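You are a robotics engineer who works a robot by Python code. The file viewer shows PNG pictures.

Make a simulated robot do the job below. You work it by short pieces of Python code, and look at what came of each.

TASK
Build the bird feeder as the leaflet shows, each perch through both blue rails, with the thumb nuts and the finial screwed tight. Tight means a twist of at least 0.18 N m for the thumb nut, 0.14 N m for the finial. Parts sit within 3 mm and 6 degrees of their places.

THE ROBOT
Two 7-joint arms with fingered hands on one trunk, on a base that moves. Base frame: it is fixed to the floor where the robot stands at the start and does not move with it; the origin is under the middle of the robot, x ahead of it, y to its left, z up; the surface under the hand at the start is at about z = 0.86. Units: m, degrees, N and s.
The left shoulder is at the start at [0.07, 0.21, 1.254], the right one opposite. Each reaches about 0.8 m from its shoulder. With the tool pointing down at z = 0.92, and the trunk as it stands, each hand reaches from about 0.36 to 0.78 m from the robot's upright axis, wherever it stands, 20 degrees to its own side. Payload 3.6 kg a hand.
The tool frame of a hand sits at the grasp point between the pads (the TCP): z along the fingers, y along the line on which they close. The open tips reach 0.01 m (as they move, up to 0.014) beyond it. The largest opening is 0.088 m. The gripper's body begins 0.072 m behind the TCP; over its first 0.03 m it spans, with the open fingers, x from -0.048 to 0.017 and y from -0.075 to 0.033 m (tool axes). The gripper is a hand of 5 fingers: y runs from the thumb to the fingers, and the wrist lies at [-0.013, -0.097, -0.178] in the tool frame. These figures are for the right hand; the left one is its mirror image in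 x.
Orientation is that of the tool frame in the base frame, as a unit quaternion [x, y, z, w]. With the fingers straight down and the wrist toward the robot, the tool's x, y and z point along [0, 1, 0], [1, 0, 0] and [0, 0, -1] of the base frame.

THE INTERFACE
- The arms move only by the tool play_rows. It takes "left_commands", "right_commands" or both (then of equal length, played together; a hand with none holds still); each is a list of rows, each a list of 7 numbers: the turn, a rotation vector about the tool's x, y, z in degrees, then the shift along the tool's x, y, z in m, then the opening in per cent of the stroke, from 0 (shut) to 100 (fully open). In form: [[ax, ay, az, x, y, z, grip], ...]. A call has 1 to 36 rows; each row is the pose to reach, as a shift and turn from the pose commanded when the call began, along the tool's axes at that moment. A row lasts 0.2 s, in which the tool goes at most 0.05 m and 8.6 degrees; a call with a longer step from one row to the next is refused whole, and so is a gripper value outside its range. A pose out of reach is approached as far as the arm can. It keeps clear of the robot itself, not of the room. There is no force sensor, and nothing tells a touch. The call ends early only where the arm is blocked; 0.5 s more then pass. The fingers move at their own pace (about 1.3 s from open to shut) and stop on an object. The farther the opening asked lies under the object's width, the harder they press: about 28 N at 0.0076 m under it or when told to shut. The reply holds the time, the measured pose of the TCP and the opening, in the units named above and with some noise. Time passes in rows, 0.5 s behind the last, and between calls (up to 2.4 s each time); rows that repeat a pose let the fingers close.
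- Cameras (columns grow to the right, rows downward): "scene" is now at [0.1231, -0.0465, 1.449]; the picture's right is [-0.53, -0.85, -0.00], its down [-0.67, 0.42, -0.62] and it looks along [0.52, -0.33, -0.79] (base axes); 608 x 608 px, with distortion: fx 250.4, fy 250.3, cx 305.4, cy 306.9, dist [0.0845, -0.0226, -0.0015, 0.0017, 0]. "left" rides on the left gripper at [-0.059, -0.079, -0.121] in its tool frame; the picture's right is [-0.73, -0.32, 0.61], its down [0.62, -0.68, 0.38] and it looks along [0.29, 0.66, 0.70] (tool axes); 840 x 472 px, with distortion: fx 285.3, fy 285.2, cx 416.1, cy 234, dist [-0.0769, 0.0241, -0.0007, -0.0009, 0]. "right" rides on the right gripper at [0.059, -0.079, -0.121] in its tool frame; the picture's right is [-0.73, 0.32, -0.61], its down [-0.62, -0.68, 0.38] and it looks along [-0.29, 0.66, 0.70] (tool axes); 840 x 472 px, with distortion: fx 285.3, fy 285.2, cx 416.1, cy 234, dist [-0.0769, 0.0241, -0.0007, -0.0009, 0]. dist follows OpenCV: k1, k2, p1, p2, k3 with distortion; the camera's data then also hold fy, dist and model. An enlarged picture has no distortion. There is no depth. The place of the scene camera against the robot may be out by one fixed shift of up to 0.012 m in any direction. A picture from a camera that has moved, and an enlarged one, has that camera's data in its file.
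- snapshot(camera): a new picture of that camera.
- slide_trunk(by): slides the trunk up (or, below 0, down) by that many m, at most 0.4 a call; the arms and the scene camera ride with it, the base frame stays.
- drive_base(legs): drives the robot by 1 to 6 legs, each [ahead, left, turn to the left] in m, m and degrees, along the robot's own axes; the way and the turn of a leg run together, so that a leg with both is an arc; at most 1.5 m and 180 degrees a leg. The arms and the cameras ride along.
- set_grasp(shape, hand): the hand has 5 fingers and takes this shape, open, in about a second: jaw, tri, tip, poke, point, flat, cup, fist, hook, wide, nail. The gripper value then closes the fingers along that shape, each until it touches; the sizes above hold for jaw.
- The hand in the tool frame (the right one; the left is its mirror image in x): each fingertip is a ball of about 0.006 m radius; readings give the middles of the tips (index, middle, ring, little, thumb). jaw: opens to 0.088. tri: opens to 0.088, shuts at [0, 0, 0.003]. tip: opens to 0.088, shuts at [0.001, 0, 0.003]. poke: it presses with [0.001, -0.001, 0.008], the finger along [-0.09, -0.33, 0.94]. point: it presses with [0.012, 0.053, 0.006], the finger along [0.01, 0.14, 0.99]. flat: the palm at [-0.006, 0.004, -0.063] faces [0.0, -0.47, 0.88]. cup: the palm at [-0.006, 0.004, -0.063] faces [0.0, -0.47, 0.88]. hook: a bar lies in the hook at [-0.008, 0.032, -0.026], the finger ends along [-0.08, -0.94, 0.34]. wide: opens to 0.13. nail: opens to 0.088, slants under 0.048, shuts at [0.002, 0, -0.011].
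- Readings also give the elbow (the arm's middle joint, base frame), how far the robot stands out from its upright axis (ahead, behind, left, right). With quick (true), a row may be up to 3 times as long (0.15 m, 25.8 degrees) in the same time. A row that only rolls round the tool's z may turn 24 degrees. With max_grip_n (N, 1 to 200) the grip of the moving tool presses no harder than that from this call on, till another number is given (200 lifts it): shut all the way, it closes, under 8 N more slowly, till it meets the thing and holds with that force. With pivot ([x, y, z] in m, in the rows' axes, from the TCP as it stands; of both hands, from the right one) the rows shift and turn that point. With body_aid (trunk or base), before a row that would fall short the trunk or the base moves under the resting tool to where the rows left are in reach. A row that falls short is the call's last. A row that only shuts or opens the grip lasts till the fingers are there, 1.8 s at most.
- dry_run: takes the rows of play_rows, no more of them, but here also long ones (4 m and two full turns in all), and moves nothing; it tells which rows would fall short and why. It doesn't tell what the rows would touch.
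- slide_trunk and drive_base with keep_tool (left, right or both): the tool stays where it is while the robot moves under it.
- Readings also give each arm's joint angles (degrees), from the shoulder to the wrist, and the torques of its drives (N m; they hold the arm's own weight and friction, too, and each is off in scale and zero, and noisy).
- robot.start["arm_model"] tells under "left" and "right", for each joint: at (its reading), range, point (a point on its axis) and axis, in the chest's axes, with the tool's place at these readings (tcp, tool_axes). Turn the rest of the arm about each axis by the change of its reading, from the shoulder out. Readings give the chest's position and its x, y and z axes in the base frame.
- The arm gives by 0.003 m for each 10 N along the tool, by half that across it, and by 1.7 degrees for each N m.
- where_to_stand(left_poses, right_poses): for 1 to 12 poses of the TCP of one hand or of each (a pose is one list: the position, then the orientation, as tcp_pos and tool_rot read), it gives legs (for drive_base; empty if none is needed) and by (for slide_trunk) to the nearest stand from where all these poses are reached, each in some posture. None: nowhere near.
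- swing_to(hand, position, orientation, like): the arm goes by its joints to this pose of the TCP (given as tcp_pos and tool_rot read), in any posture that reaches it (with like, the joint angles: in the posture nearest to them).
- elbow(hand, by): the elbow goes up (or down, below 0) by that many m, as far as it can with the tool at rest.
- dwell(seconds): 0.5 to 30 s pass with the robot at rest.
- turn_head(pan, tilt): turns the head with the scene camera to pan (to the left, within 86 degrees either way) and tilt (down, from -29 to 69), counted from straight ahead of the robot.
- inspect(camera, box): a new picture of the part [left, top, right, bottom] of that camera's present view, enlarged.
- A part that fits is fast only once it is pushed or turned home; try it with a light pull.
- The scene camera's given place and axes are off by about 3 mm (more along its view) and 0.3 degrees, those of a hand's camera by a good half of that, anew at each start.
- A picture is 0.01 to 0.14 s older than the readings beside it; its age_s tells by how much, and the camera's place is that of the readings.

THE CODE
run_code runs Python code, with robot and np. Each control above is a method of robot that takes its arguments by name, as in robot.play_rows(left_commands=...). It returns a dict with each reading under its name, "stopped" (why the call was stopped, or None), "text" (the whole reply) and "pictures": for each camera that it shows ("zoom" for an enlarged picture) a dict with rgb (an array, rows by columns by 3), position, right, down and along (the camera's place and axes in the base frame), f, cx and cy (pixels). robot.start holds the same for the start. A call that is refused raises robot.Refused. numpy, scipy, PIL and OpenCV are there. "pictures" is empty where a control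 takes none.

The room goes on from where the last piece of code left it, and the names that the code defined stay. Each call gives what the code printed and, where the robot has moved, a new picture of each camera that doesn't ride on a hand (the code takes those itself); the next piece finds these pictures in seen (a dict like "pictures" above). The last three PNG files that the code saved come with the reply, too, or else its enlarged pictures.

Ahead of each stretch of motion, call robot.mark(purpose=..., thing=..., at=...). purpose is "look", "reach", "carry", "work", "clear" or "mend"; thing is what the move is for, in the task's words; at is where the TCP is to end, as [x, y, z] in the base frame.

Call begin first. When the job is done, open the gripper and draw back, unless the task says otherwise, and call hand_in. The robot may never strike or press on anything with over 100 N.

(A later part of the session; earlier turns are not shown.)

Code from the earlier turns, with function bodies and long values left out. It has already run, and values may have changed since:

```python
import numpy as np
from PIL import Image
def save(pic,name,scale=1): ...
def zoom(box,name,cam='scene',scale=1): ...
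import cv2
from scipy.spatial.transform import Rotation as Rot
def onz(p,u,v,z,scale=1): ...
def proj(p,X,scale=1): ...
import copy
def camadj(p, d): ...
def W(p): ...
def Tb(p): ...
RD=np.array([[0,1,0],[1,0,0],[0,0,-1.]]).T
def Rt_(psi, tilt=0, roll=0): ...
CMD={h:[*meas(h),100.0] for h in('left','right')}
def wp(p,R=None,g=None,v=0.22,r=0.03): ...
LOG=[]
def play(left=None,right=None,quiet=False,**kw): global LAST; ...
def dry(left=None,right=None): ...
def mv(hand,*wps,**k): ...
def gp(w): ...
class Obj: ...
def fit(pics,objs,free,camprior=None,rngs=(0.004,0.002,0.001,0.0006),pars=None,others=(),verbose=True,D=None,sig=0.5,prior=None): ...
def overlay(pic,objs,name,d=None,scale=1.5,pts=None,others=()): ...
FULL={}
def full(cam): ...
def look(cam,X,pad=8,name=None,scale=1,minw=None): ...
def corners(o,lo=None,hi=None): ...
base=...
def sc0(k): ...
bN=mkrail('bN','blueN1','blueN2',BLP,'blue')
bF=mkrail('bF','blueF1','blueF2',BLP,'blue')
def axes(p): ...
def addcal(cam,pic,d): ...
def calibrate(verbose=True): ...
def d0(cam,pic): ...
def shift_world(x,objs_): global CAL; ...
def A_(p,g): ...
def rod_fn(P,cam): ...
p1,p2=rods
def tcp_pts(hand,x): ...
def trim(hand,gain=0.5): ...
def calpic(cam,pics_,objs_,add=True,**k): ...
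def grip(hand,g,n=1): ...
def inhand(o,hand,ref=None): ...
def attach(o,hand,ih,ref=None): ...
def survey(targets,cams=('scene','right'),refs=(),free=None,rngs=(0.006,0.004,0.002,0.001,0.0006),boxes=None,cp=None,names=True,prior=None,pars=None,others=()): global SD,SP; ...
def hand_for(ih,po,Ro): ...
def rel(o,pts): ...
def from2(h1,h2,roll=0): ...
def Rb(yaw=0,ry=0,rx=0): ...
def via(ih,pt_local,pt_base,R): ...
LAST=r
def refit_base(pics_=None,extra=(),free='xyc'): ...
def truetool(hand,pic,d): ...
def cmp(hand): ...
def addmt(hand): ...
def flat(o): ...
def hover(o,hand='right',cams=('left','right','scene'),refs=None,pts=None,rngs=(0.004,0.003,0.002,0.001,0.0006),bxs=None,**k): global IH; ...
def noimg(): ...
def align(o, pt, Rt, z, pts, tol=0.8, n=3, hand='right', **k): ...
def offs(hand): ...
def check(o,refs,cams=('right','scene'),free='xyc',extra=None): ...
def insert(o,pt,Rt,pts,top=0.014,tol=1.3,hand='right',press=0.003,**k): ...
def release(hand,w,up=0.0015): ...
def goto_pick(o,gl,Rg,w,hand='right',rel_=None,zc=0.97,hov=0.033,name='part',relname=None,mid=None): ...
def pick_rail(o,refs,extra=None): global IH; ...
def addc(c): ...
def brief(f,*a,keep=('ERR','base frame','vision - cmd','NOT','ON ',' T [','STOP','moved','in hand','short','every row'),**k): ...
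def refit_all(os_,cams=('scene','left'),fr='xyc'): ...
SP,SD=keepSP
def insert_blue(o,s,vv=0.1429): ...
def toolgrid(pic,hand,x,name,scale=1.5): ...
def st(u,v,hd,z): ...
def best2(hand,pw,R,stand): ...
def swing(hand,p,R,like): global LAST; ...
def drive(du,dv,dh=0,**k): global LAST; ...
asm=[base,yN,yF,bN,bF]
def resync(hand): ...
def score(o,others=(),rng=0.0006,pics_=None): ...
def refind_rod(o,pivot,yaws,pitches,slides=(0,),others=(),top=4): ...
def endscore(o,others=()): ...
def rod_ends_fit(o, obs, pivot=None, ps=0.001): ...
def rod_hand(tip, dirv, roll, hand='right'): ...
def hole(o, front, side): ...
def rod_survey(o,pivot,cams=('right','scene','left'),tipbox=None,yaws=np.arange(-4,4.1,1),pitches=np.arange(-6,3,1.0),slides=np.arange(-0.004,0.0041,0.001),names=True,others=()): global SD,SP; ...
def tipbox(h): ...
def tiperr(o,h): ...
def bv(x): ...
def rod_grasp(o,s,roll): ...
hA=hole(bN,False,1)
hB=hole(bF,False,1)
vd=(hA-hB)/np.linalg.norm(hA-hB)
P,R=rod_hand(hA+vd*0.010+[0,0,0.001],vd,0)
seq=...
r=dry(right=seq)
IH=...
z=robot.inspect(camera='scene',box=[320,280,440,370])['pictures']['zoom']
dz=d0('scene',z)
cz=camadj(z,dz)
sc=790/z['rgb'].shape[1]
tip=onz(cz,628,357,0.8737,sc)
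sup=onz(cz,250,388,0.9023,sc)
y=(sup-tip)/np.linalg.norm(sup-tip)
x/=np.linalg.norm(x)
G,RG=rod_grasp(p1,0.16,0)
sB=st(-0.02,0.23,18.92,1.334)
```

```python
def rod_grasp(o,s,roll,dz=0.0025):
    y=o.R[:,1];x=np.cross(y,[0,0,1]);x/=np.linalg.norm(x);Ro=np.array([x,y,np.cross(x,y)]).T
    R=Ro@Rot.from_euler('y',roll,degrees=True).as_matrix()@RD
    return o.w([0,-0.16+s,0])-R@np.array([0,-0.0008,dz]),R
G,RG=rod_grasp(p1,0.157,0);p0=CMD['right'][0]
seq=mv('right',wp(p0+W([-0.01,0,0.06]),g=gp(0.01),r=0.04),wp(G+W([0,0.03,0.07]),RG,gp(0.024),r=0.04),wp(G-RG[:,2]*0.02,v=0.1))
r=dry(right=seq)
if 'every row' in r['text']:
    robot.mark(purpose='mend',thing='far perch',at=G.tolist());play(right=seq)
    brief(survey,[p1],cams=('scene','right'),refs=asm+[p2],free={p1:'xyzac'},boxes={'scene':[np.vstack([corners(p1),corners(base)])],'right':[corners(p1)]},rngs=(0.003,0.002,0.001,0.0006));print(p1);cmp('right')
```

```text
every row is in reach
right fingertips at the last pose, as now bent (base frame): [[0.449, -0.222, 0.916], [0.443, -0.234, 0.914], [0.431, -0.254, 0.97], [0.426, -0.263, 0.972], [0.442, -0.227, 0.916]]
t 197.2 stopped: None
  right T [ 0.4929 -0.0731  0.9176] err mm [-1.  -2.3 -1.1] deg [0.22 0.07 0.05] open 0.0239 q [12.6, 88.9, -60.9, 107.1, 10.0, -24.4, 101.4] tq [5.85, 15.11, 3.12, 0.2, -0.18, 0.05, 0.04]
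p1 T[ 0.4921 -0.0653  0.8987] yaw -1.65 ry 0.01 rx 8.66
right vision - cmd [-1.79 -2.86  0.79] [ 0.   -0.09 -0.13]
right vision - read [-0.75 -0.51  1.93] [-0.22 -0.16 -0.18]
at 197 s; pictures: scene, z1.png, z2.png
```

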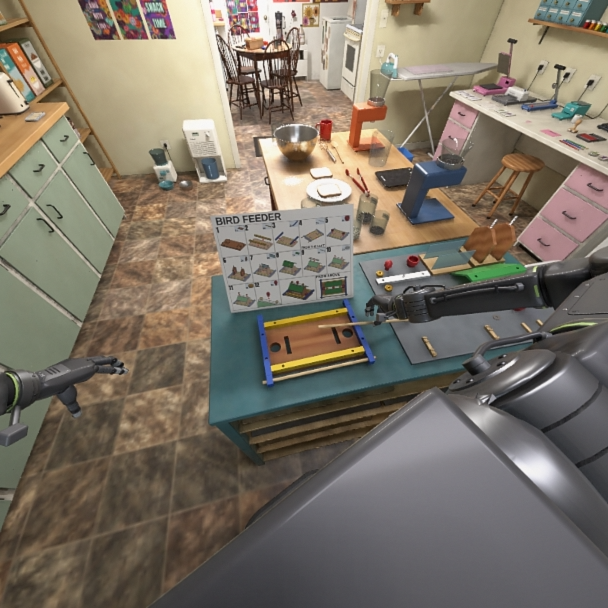

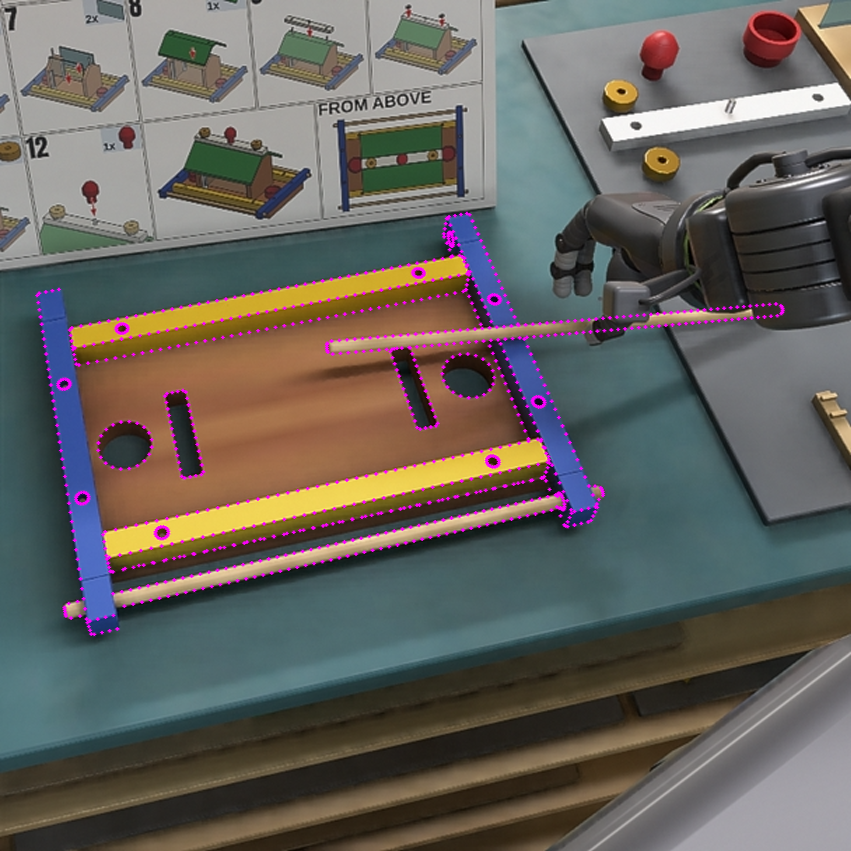

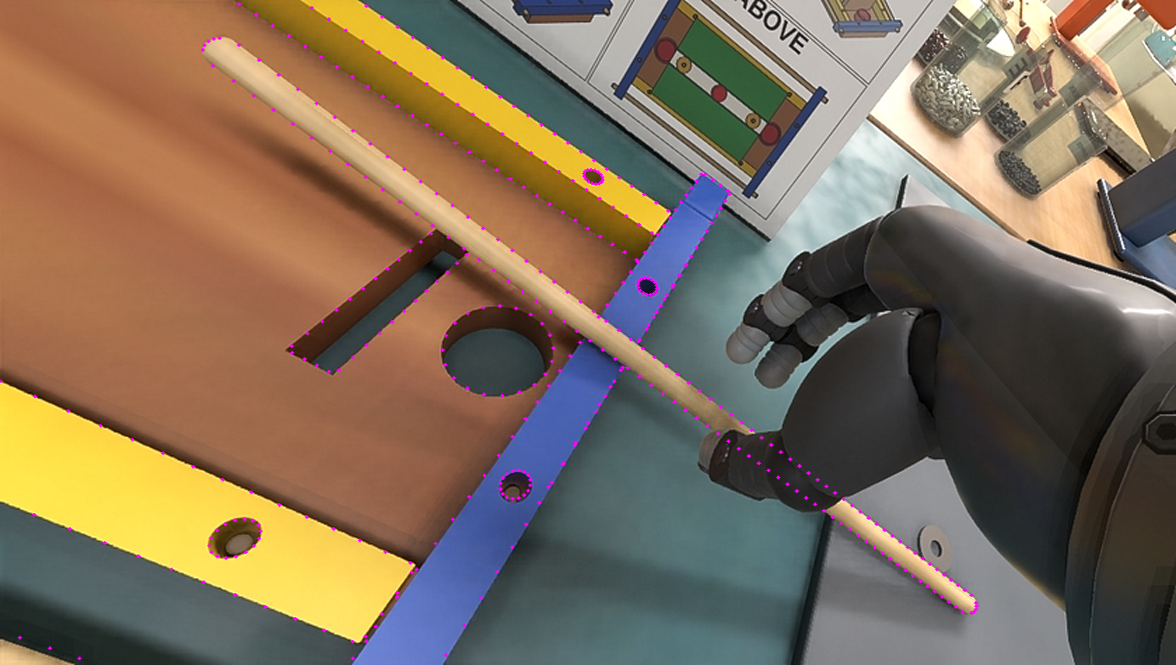

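```python
of=offs('right');G,RG=rod_grasp(p1,0.157,0)
play(right=mv('right',wp(G-of*[0.8,0.8,0.5],RG,v=0.05)))
def rodtool(o,s):
    tp,tR=truetool('right',[p for p,c in SP if c=='right'][0],SD['right']);a=tR.T@(o.w([0,-0.16+s,0])-tp);d=tR.T@o.R[:,1];a=a-d*a[0]/d[0]
    print('rod axis in tool at x=0',(a*1000).round(2),'dir deg',np.degrees(d[1:]).round(2));return a
brief(survey,[p1],cams=('scene','right'),refs=asm+[p2],free={p1:'xyzac'},boxes={'scene':[np.vstack([corners(p1),corners(base)])],'right':[corners(p1)]},rngs=(0.002,0.001,0.0006),names=False);print(p1);cmp('right');a=rodtool(p1,0.157)
look('right',tcp_pts('right',np.array([[-.03,-.03,0],[.03,.03,0],[.03,-.03,0],[-.03,.03,0]])),name='z1.png');
```

```text
t 198.4 stopped: None
  right T [ 0.4918 -0.0684  0.8998] err mm [-2.5 -2.  -0.5] deg [ 0.4  -0.01 -0.1 ] open 0.0239 q [11.8, 85.6, -60.8, 104.4, 7.3, -24.1, 102.7] tq [6.85, 15.16, 3.14, 0.45, -0.05, 0.05, -0.01]
p1 T[ 0.4921 -0.0653  0.8986] yaw -1.64 ry 0.01 rx 8.70
right vision - cmd [-1.77 -2.63  0.76] [ 0.17 -0.2  -0.2 ]
right vision - read [ 0.74 -0.59  1.26] [-0.23 -0.2  -0.11]
rod axis in tool at x=0 [ 0.   -0.53  3.01] dir deg [-0.19  0.14]
at 198 s; pictures: scene, z1.png
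```

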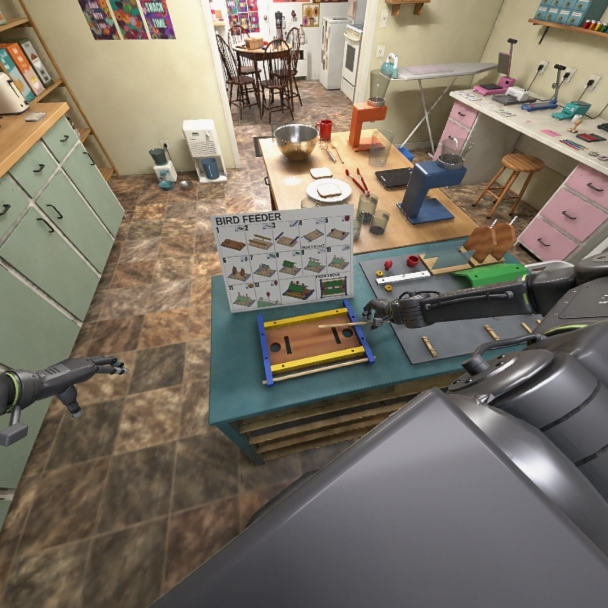

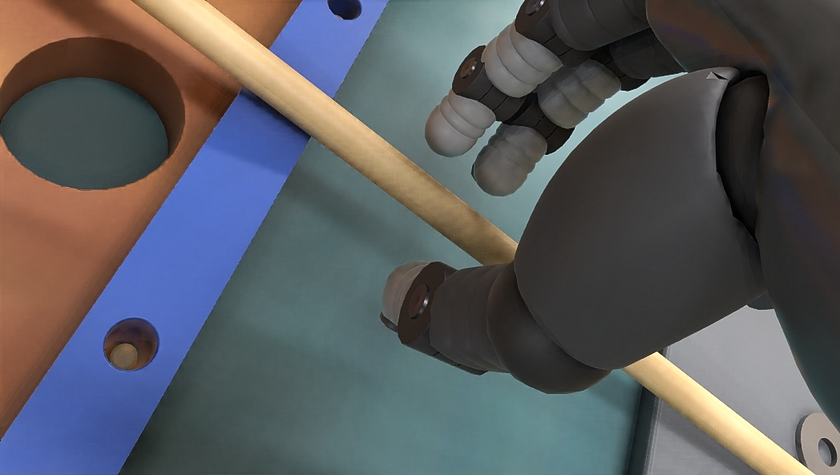

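```python
p0,R0,g0=CMD['right'];p0=p0+R0[:,2]*0.0007
play(right=[(p0,R0,g0),(p0,R0,0)],max_grip_n=5);print(LAST['right_fingertips'])
IH=inhand(p1,'right')
P1,R1=rod_hand(p1.w([0,-0.16,0])+[0,0,0.06],vd,0)
play(right=mv('right',wp(p0+[0,0,0.012],v=0.04,r=0.005),wp(p0+[0,0,0.04],R1,v=0.06)))
attach(p1,'right',IH)
brief(rod_survey,p1,None,cams=('right','scene'),others=[p2]);IH=inhand(p1,'right');print(p1,LAST['right_fingertips']);a=rodtool(p1,0.157)
```

```text
t 201.1 stopped: None
  right T [ 0.4939 -0.0672  0.9001] err mm [-0.4 -0.9  0.5] deg [ 0.4  -0.01 -0.1 ] open 0.0026 q [11.9, 85.3, -60.8, 104.3, 7.5, -24.2, 102.4] tq [6.88, 15.06, 3.24, 0.91, -0.13, -0.04, 0.0]
[[0.0074, 0.0072, 0.0043], [-0.0076, 0.0075, 0.0028], [-0.0209, -0.0053, -0.0535], [-0.0297, -0.0059, -0.0582], [-0.0003, -0.0097, 0.0039]]
p1 in hand [ 0.8 -2.2  1.2] [0.02 0.01 0.04]
t 202.6 stopped: None
  right T [ 0.4942 -0.0676  0.9385] err mm [-0.1 -1.3 -1.1] deg [0.33 0.28 0.14] open 0.0026 q [15.4, 89.4, -59.2, 112.7, 18.1, -35.8, 88.0] tq [7.33, 15.78, 3.45, 0.75, -0.15, -0.02, -0.03]
p1 in hand [ 0.3 -2.2  2.5] [0.85 0.02 0.68]
p1 T[ 0.4921 -0.066   0.9371] yaw 0.98 ry 0.02 rx 0.55 [[0.0074, 0.0072, 0.0043], [-0.0076, 0.0075, 0.0028], [-0.0209, -0.0053, -0.0535], [-0.0297, -0.0059, -0.0582], [-0.0003, -0.0097, 0.0039]]
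rod axis in tool at x=0 [ 0.   -1.76  2.69] dir deg [-0.76 -0.39]
at 203 s; pictures: scene, z1.png, z2.png
```

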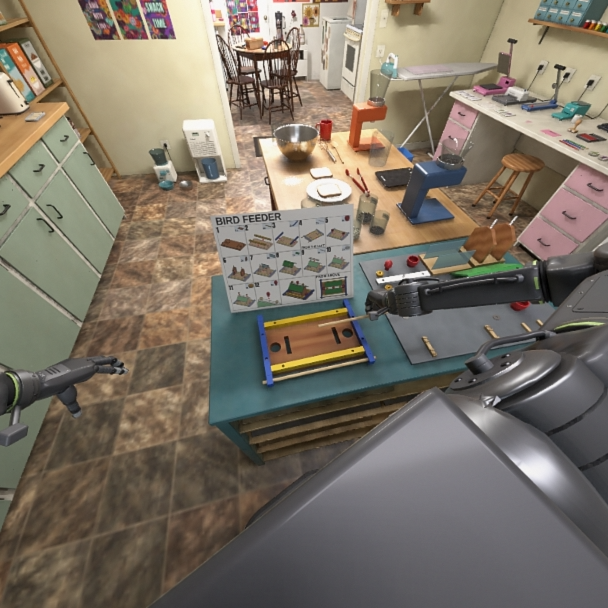

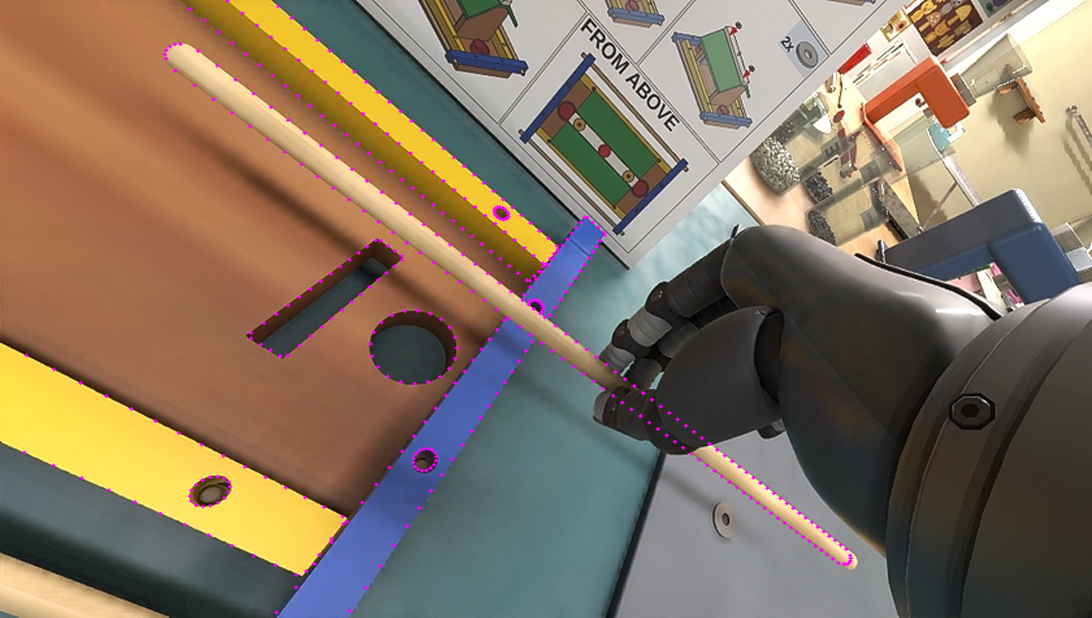

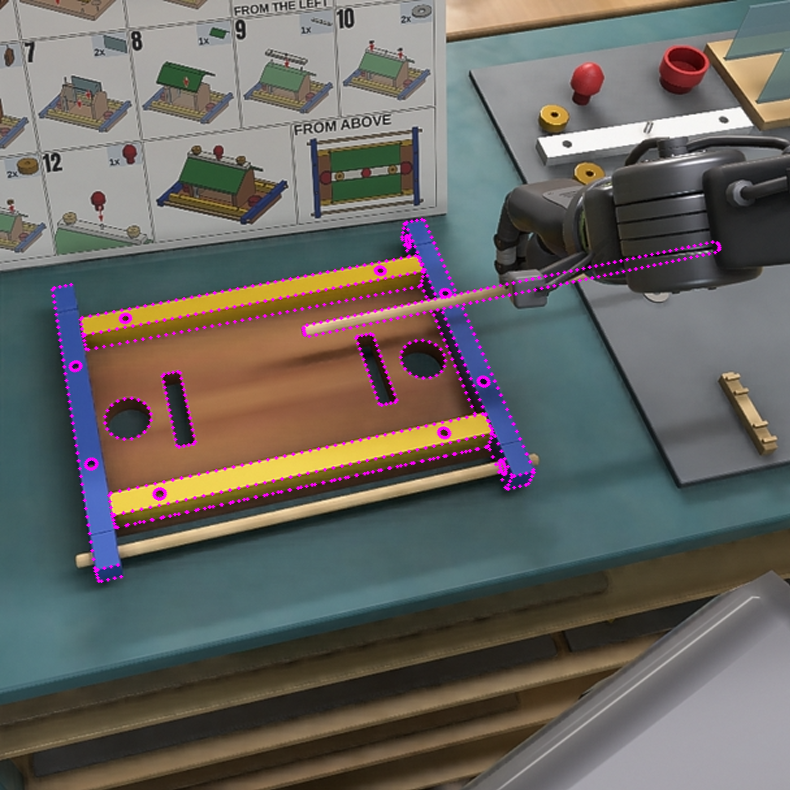

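```python
P,R=rod_hand(hA+vd*0.009+[0,0,0.001],vd,0);print(Tb(P))
seq=mv('right',wp(W([0.56,0.15,0.935]),R,v=0.16,r=0.1),wp(P+vd*0.006+[0,0,0.035],v=0.16,r=0.012),wp(P+vd*0.004+[0,0,0.006],v=0.06,r=0.004),wp(P,v=0.03),acc=0.3)
print(len(seq));r=dry(right=seq)
if 'every row' in r['text']:
    robot.mark(purpose='carry',thing='far perch',at=P.tolist());play(right=seq);print(LAST['right_fingertips'])
    attach(p1,'right',IH);brief(rod_survey,p1,None,tipbox=tipbox(hA),yaws=np.arange(-3,3.1,1),pitches=np.arange(-3,3.1,1),others=[p2]);e=tiperr(p1,hA);IH=inhand(p1,'right');a=rodtool(p1,0.157)
```

```text
[0.5871 0.4323 0.8916]
22
every row is in reach
right fingertips at the last pose, as now bent (base frame): [[0.704, 0.222, 0.888], [0.699, 0.209, 0.889], [0.684, 0.2, 0.945], [0.68, 0.192, 0.951], [0.686, 0.221, 0.889]]
t 208.1 stopped: None
  right T [0.5873 0.4303 0.8935] err mm [ 0.2 -2.   1.9] deg [ 0.26 -0.34  0.34] open 0.0016 q [55.7, -5.2, -74.4, 37.0, 16.3, -60.3, 77.5] tq [20.31, -3.16, 1.99, 2.61, -0.26, 0.02, -0.03]
[[0.0081, 0.0074, 0.0036], [-0.0067, 0.0063, 0.0044], [-0.0206, -0.004, -0.0548], [-0.0313, -0.005, -0.058], [-0.0004, -0.0095, 0.002]]
TIP vs hole mm [ 3.25 10.49  2.89] tail dir deg u,z [-0.94  0.17]
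p1 in hand [ 1.7 -0.9 -0.1] [1.54 0.   0.94]
rod axis in tool at x=0 [ 0.   -1.92  1.32] dir deg [-1.14 -0.74]
at 208 s; pictures: scene, z1.png, z2.png, z3.png
```

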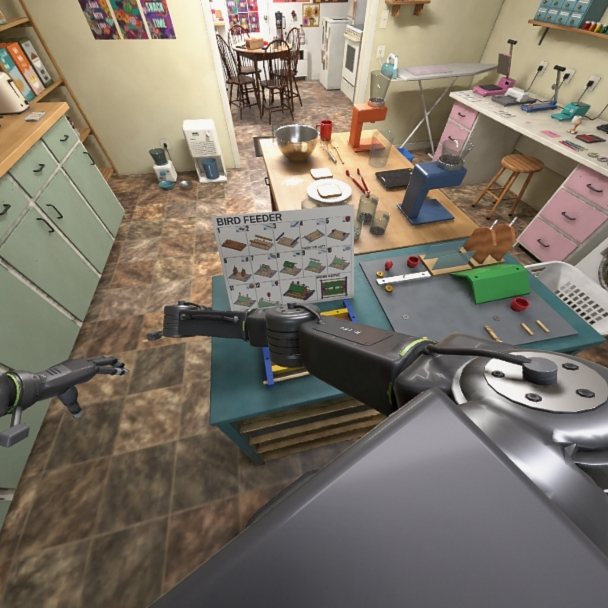

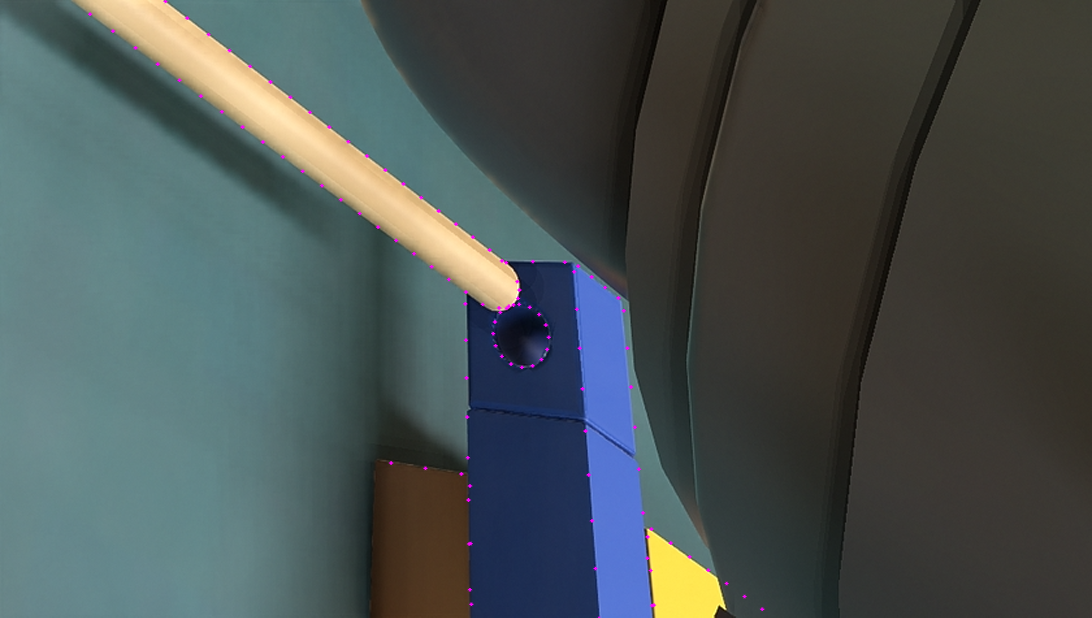

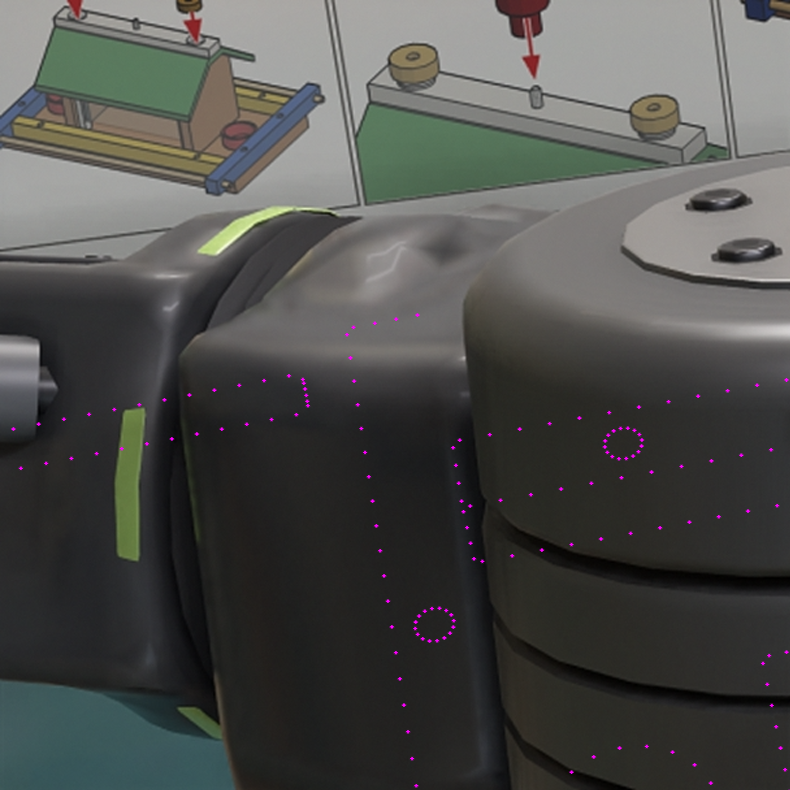

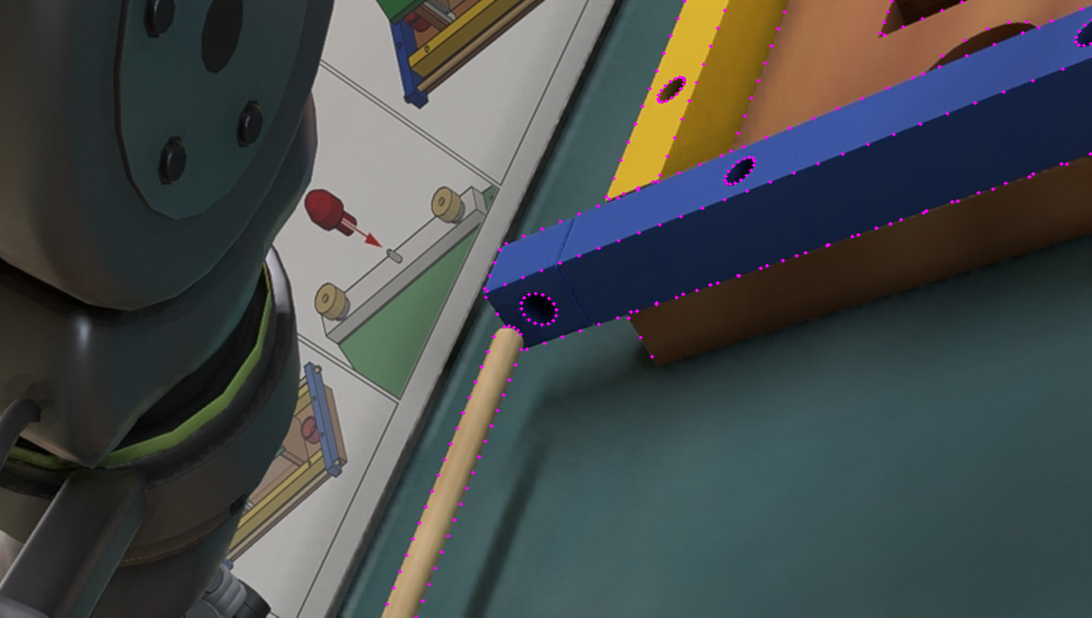

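```python
P,R=rod_hand(hA+vd*0.004,vd,0)
robot.mark(purpose='work',thing='far perch',at=(P-vd*0.14).tolist())
play(right=mv('right',wp(P,R,v=0.025),wmax=10),max_grip_n=3.5);print(LAST['right_fingertips'])
attach(p1,'right',IH);brief(rod_survey,p1,None,cams=('right','left'),tipbox=tipbox(hA),yaws=np.arange(-2,2.1,0.5),pitches=np.arange(-2,2.1,0.5),others=[p2]);e=tiperr(p1,hA);IH=inhand(p1,'right');a=rodtool(p1,0.157)
```

```text
t 209.1 stopped: None
  right T [0.5851 0.4249 0.8882] err mm [-0.6 -0.9  0.3] deg [-0.01 -0.1  -0.05] open 0.0021 q [56.6, -4.0, -78.6, 38.7, 19.3, -61.5, 80.1] tq [20.41, -3.99, 2.23, 1.82, -0.33, 0.01, 0.08]
[[0.0082, 0.006, 0.0036], [-0.0067, 0.0063, 0.0044], [-0.0209, -0.0046, -0.0523], [-0.0316, -0.006, -0.0565], [0.0007, -0.0107, 0.002]]
TIP vs hole mm [-1.95  4.52  2.66] tail dir deg u,z [ 0.15 -1.45]
p1 in hand [ 2.2 -1.7  1. ] [ 1.15  0.01 -0.41]
rod axis in tool at x=0 [ 0.   -2.26  1.69] dir deg [-1.06  0.29]
at 209 s; pictures: scene, z1.png, z2.png
```

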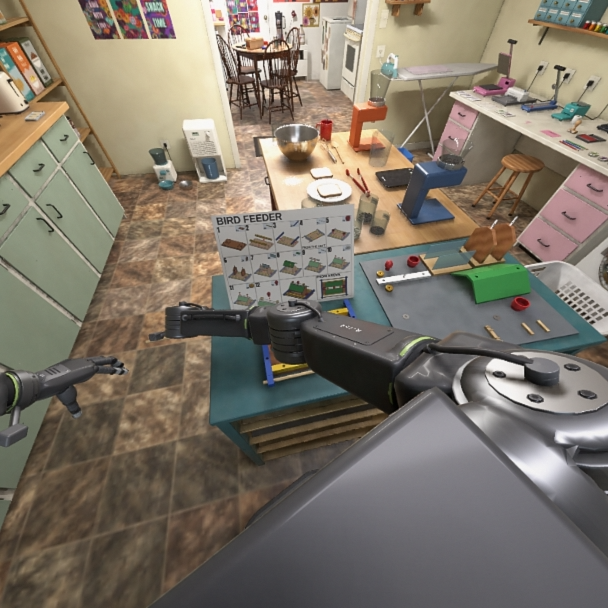

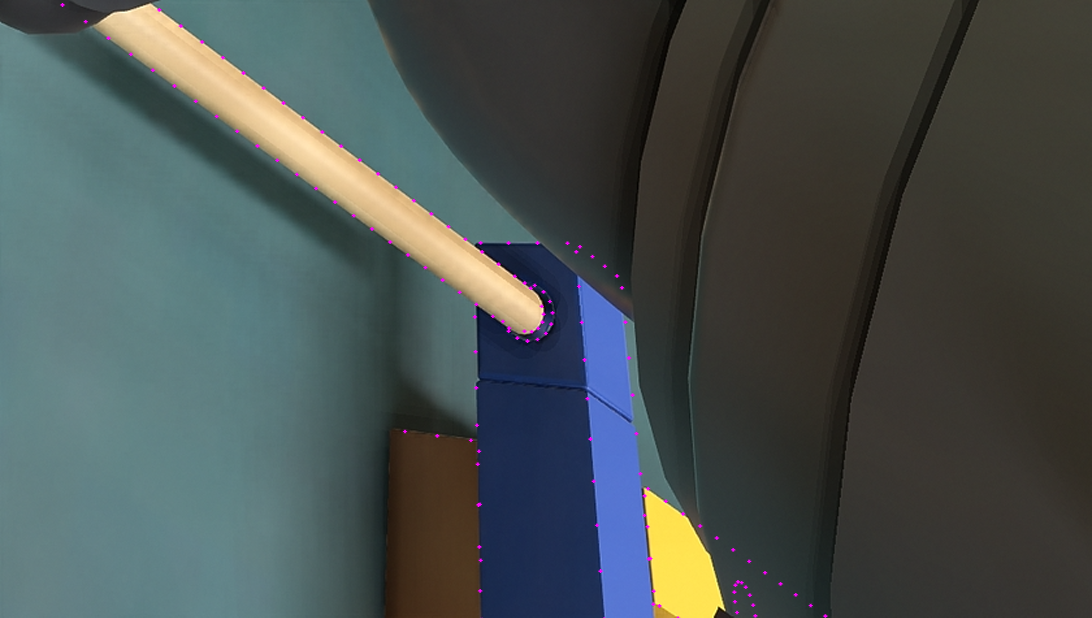

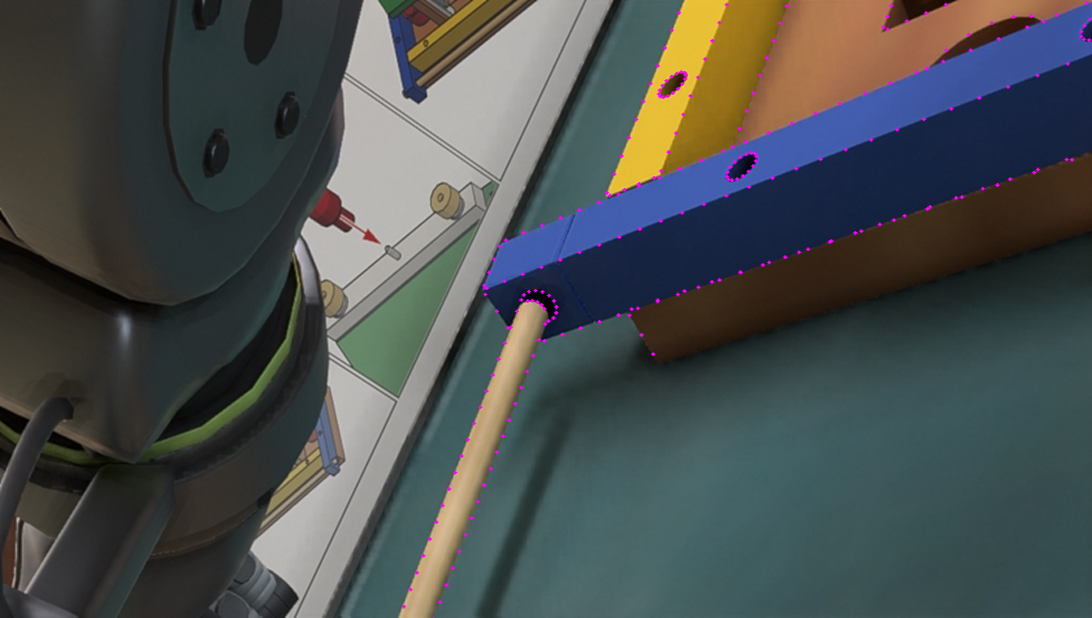

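```python
def endbox(c,r=0.02): return c+np.array([[a,b,d] for a in(-r,r) for b in(-r,r) for d in(-r*.6,r*.6)])
ex=[]
for c in('right','left'):
    for s in(-0.16,-0.08,0.06,0.16):
        X=endbox(p1.w([0,s,0]));uv=proj(FULL[c],X.mean(0))[0]
        if 5<uv[0]<835 and 5<uv[1]<467: ex.append((look(c,X,pad=4),c));print(c,s,uv.round())
for fr in(False,True):
    q=copy.copy(p1);q.par=dict(p1.par)
    fit(ex,[q],{q:'xyzac'},D=SD,rngs=(0.001,0.0006,0.0005),pars={q:['r']} if fr else None,others=asm,verbose=True);tiperr(q,hA);rodtool(q,0.157)
ims=[cv2.resize(overlay(z,[q,bN],None,SD[c],scale=1),(560,420)) for z,c in ex]
while len(ims)%3: ims.append(ims[0]*0)
Image.fromarray(np.vstack([np.hstack(ims[i:i+3]) for i in range(0,len(ims),3)])).save('z1.png')
print(Tb(FULL['left']['position']),Tb(FULL['right']['position']))
```

```text
right -0.16 [566. 407.]
right -0.08 [497. 357.]
right 0.06 [306. 218.]
right 0.16 [90. 56.]
left -0.16 [451.  74.]
left -0.08 [434. 117.]
left 0.06 [401. 203.]
left 0.16 [374. 274.]
   right p1 24 / 140 med px 0.12;   right p1 40 / 140 med px 0.19;   right p1 40 / 140 med px 0.58;   right p1 24 / 140 med px 0.84;   left p1 21 / 138 med px 0.38;   left p1 34 / 138 med px 0.21;   left p1 17 / 138 med px 0.06;   left p1 5 / 138 med px 0.48;
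p1 T[0.5829 0.4246 0.8888] yaw 0.38 ry 0.03 rx -0.49 {}
  sd [0.02 0.06 0.03 0.32 0.24]
TIP vs hole mm [-1.37  1.04  1.82] tail dir deg u,z [-0.48 -0.49]
rod axis in tool at x=0 [ 0.   -3.42 -0.06] dir deg [-1.69 -0.67]
   right p1 24 / 140 med px 0.32;   right p1 40 / 140 med px 0.10;   right p1 40 / 140 med px 0.33;   right p1 24 / 140 med px 0.55;   left p1 21 / 138 med px 0.61;   left p1 35 / 138 med px 0.27;   left p1 17 / 138 med px 0.15;   left p1 5 / 138 med px 0.32;
p1 T[0.5829 0.4246 0.8888] yaw 0.38 ry 0.03 rx -0.50 {'r': np.float64(0.00397)}
  sd [0.02 0.06 0.03 0.31 0.23 0.01]
TIP vs hole mm [-1.4   1.07  1.86] tail dir deg u,z [-0.47 -0.5 ]
rod axis in tool at x=0 [ 0.   -3.44 -0.08] dir deg [-1.69 -0.66]
[0.3    0.5974 1.1237] [0.5078 0.4882 1.0069]
at 209 s; pictures: z1.png
```

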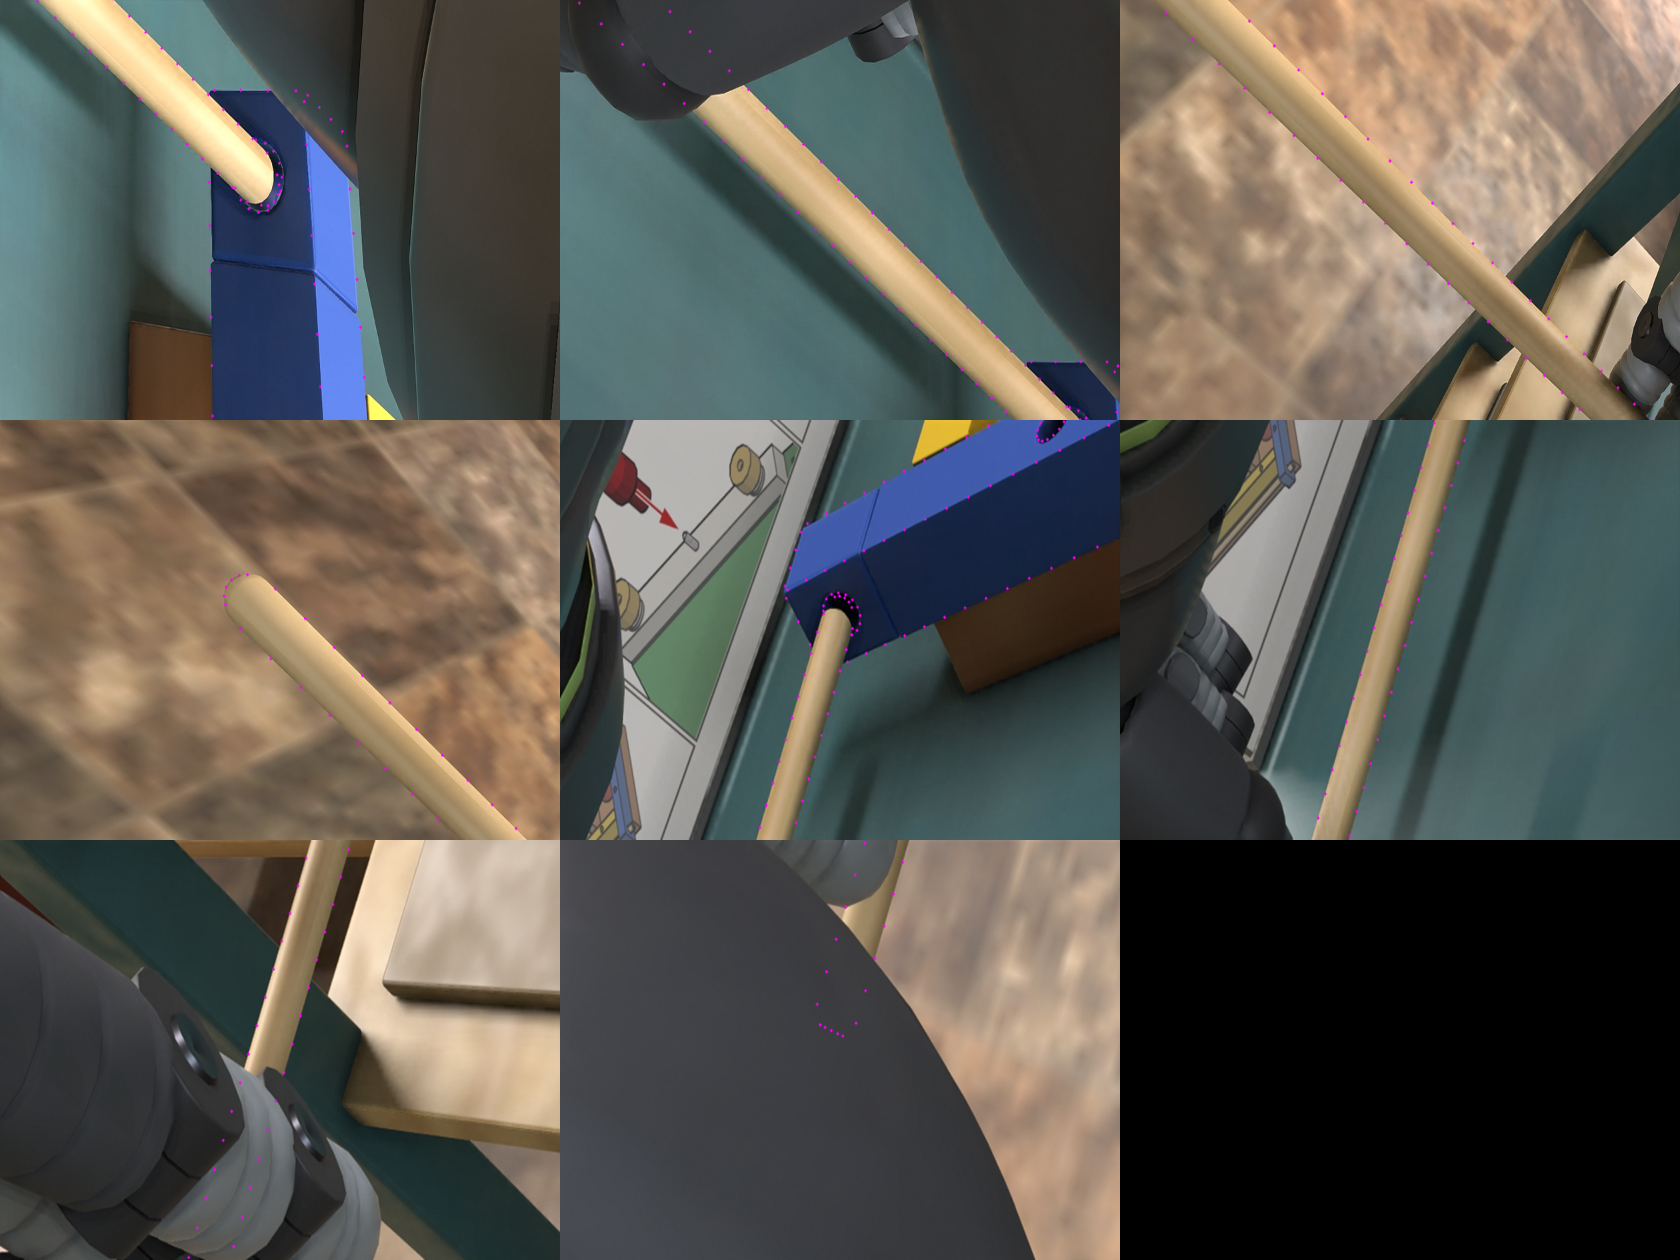

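```python
p0=CMD['right'][0].copy()
play(right=mv('right',wp(p0+bv([0.0013,-0.0005,-0.0017]),v=0.01,r=0),wp(p0+bv([0.0013,-0.014,-0.0017]),v=0.015)));print(LAST['right_fingertips'])
attach(p1,'right',IH);brief(rod_survey,p1,None,cams=('right','left'),tipbox=tipbox(hA),yaws=np.arange(-2,2.1,0.5),pitches=np.arange(-2,2.1,0.5),slides=np.arange(-0.004,0.0121,0.001),others=[p2]);e=tiperr(p1,hA);a=rodtool(p1,0.157)
```

```text
t 210.8 stopped: None
  right T [0.5867 0.4087 0.8886] err mm [-0.3 -3.1  2.4] deg [ 0.15 -0.08 -0.14] open 0.0028 q [56.7, 0.1, -81.1, 44.3, 20.9, -62.7, 81.9] tq [20.68, -3.36, 2.43, 1.6, -0.24, 0.09, -0.03]
[[0.0082, 0.006, 0.0036], [-0.0066, 0.0058, 0.0043], [-0.0209, -0.0046, -0.0523], [-0.0316, -0.006, -0.0565], [0.0007, -0.0107, 0.002]]
TIP vs hole mm [-1.16 -0.16  1.8 ] tail dir deg u,z [ 0.43 -1.93]
rod axis in tool at x=0 [ 0.   -1.65  2.75] dir deg [-0.88  0.85]
at 211 s; pictures: scene, z1.png, z2.png
```

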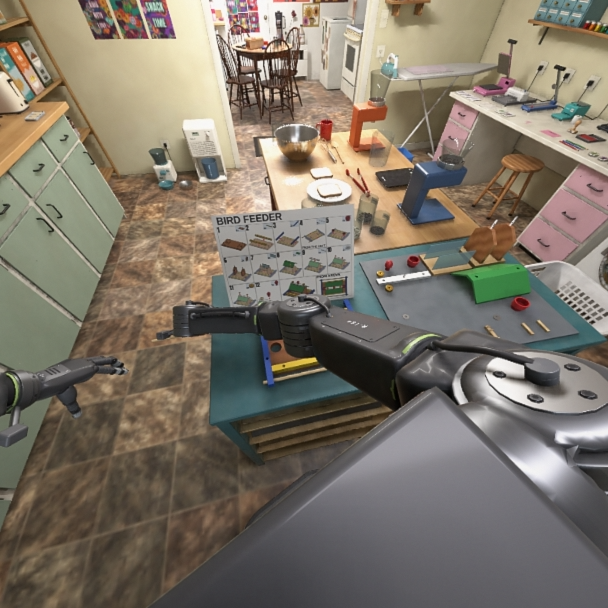

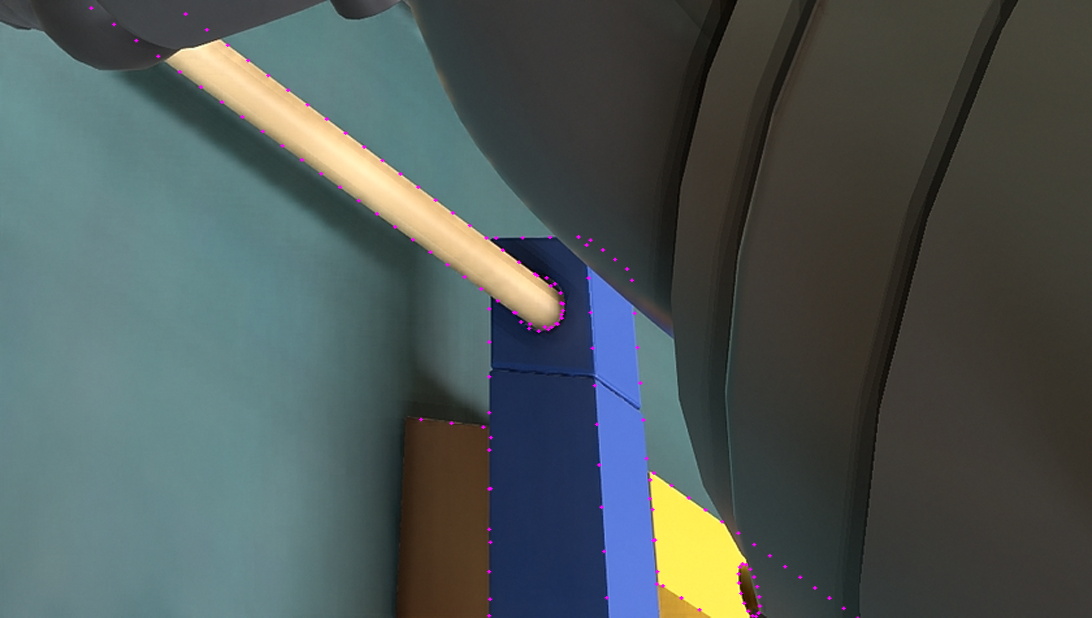

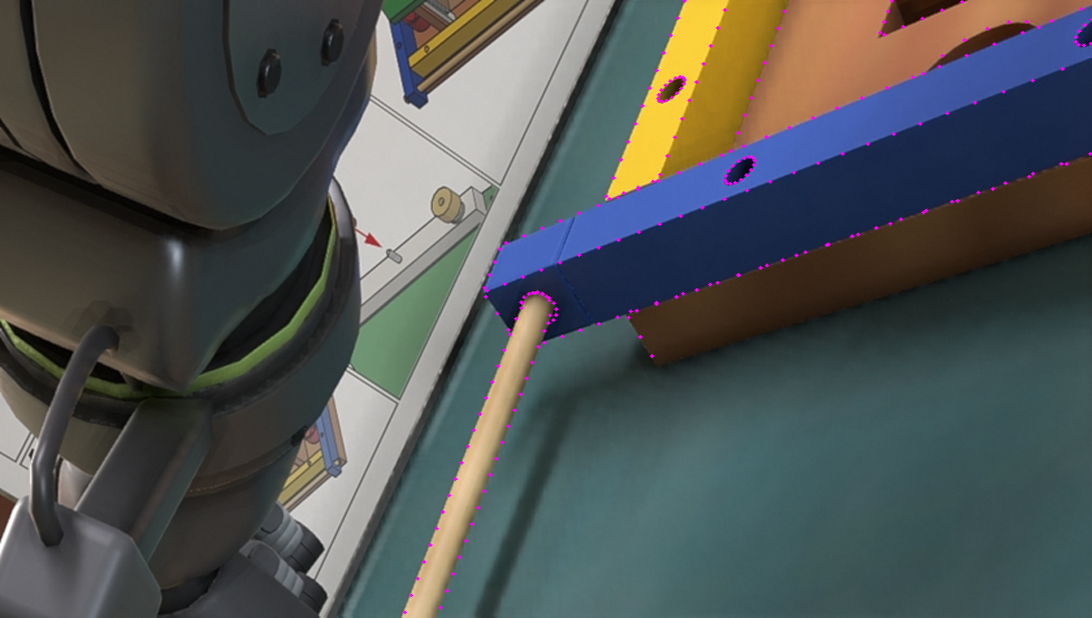

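```python
a=zoom([50,20,150,100],'z1.png','right');attach(p1,'right',IH)
b=[z for z,c in ex if c=='right'][3]
full('right');print(proj(FULL['right'],p1.w([0,0.16,0])))
im=Image.fromarray(FULL['right']['rgb']).crop((50,20,150,100)).resize((600,480),Image.BICUBIC);im.save('z2.png')
```

```text
[[91.5774 59.3679]]
at 211 s; pictures: z1.png, z2.png
```

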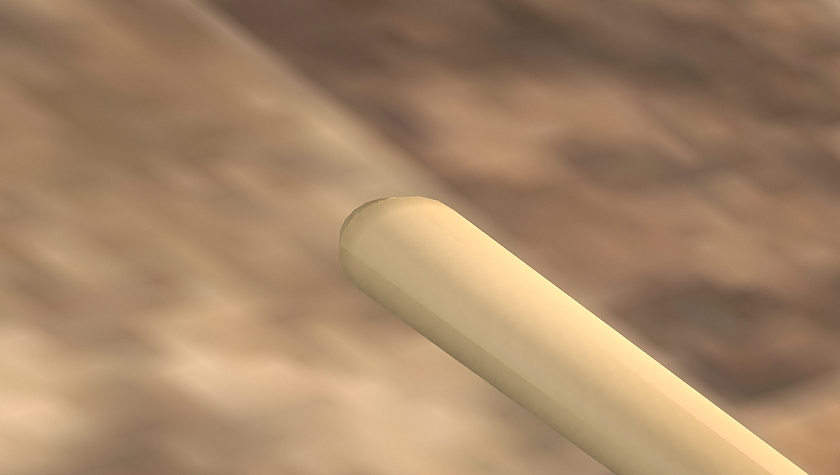

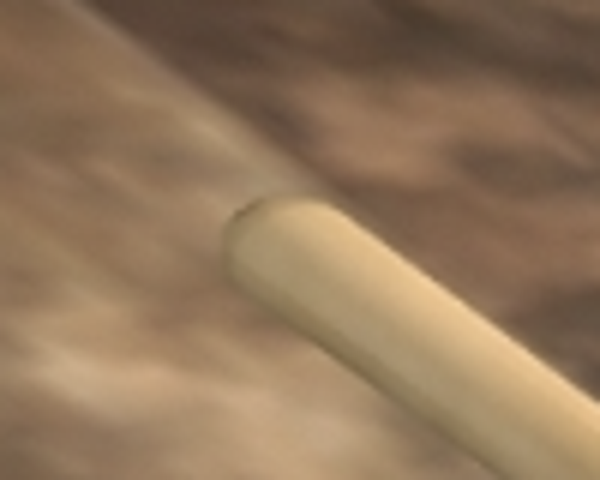

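```python
of=offs('right');print(Tb(of)*1000,Tb(CMD['right'][0]))
R=CMD['right'][1]
P=hA+vd*0.019-R@np.array([0,-0.0017,0.002])-of*[0.7,0.7,0.6];print(Tb(P))
robot.mark(purpose='work',thing='far perch',at=P.tolist())
play(right=mv('right',wp(P,v=0.07),acc=0.2));print(LAST['right_fingertips'])
attach(p1,'right',IH);p1.p=hA+vd*(0.019+0.002)
brief(rod_survey,p1,None,cams=('right','left','scene'),yaws=np.arange(-3,3.1,1),pitches=np.arange(-3,3.1,1),others=[p2]);e=tiperr(p1,hA);a=rodtool(p1,0.157);cmp('right')
```

```text
[ 0.1748 -1.1004  1.6472] [0.587  0.4118 0.8862]
[0.5869 0.2833 0.8893]
t 214.0 stopped: None
  right T [0.5865 0.2827 0.8902] err mm [-0.3 -0.6  0.9] deg [ 0.15 -0.08 -0.14] open 0.0031 q [52.2, 26.3, -80.5, 75.8, 20.0, -67.1, 84.3] tq [18.02, 0.41, 3.35, 1.74, -0.29, 0.08, -0.01]
[[0.0082, 0.006, 0.0036], [-0.0071, 0.0065, 0.0039], [-0.0209, -0.0046, -0.0523], [-0.0316, -0.006, -0.0565], [0.0007, -0.0107, 0.002]]
TIP vs hole mm [   2.87 -138.67    3.17] tail dir deg u,z [-1.09 -1.43]
rod axis in tool at x=0 [ 0.   -1.42  2.64] dir deg [-2.45  0.36]
right vision - cmd [-0.22 -0.4   0.9 ] [-0.02 -0.19 -0.05]
right vision - read [ 0.13  0.16 -0.01] [-0.17 -0.11  0.09]
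at 214 s; pictures: scene, z1.png, z2.png, z3.png
```

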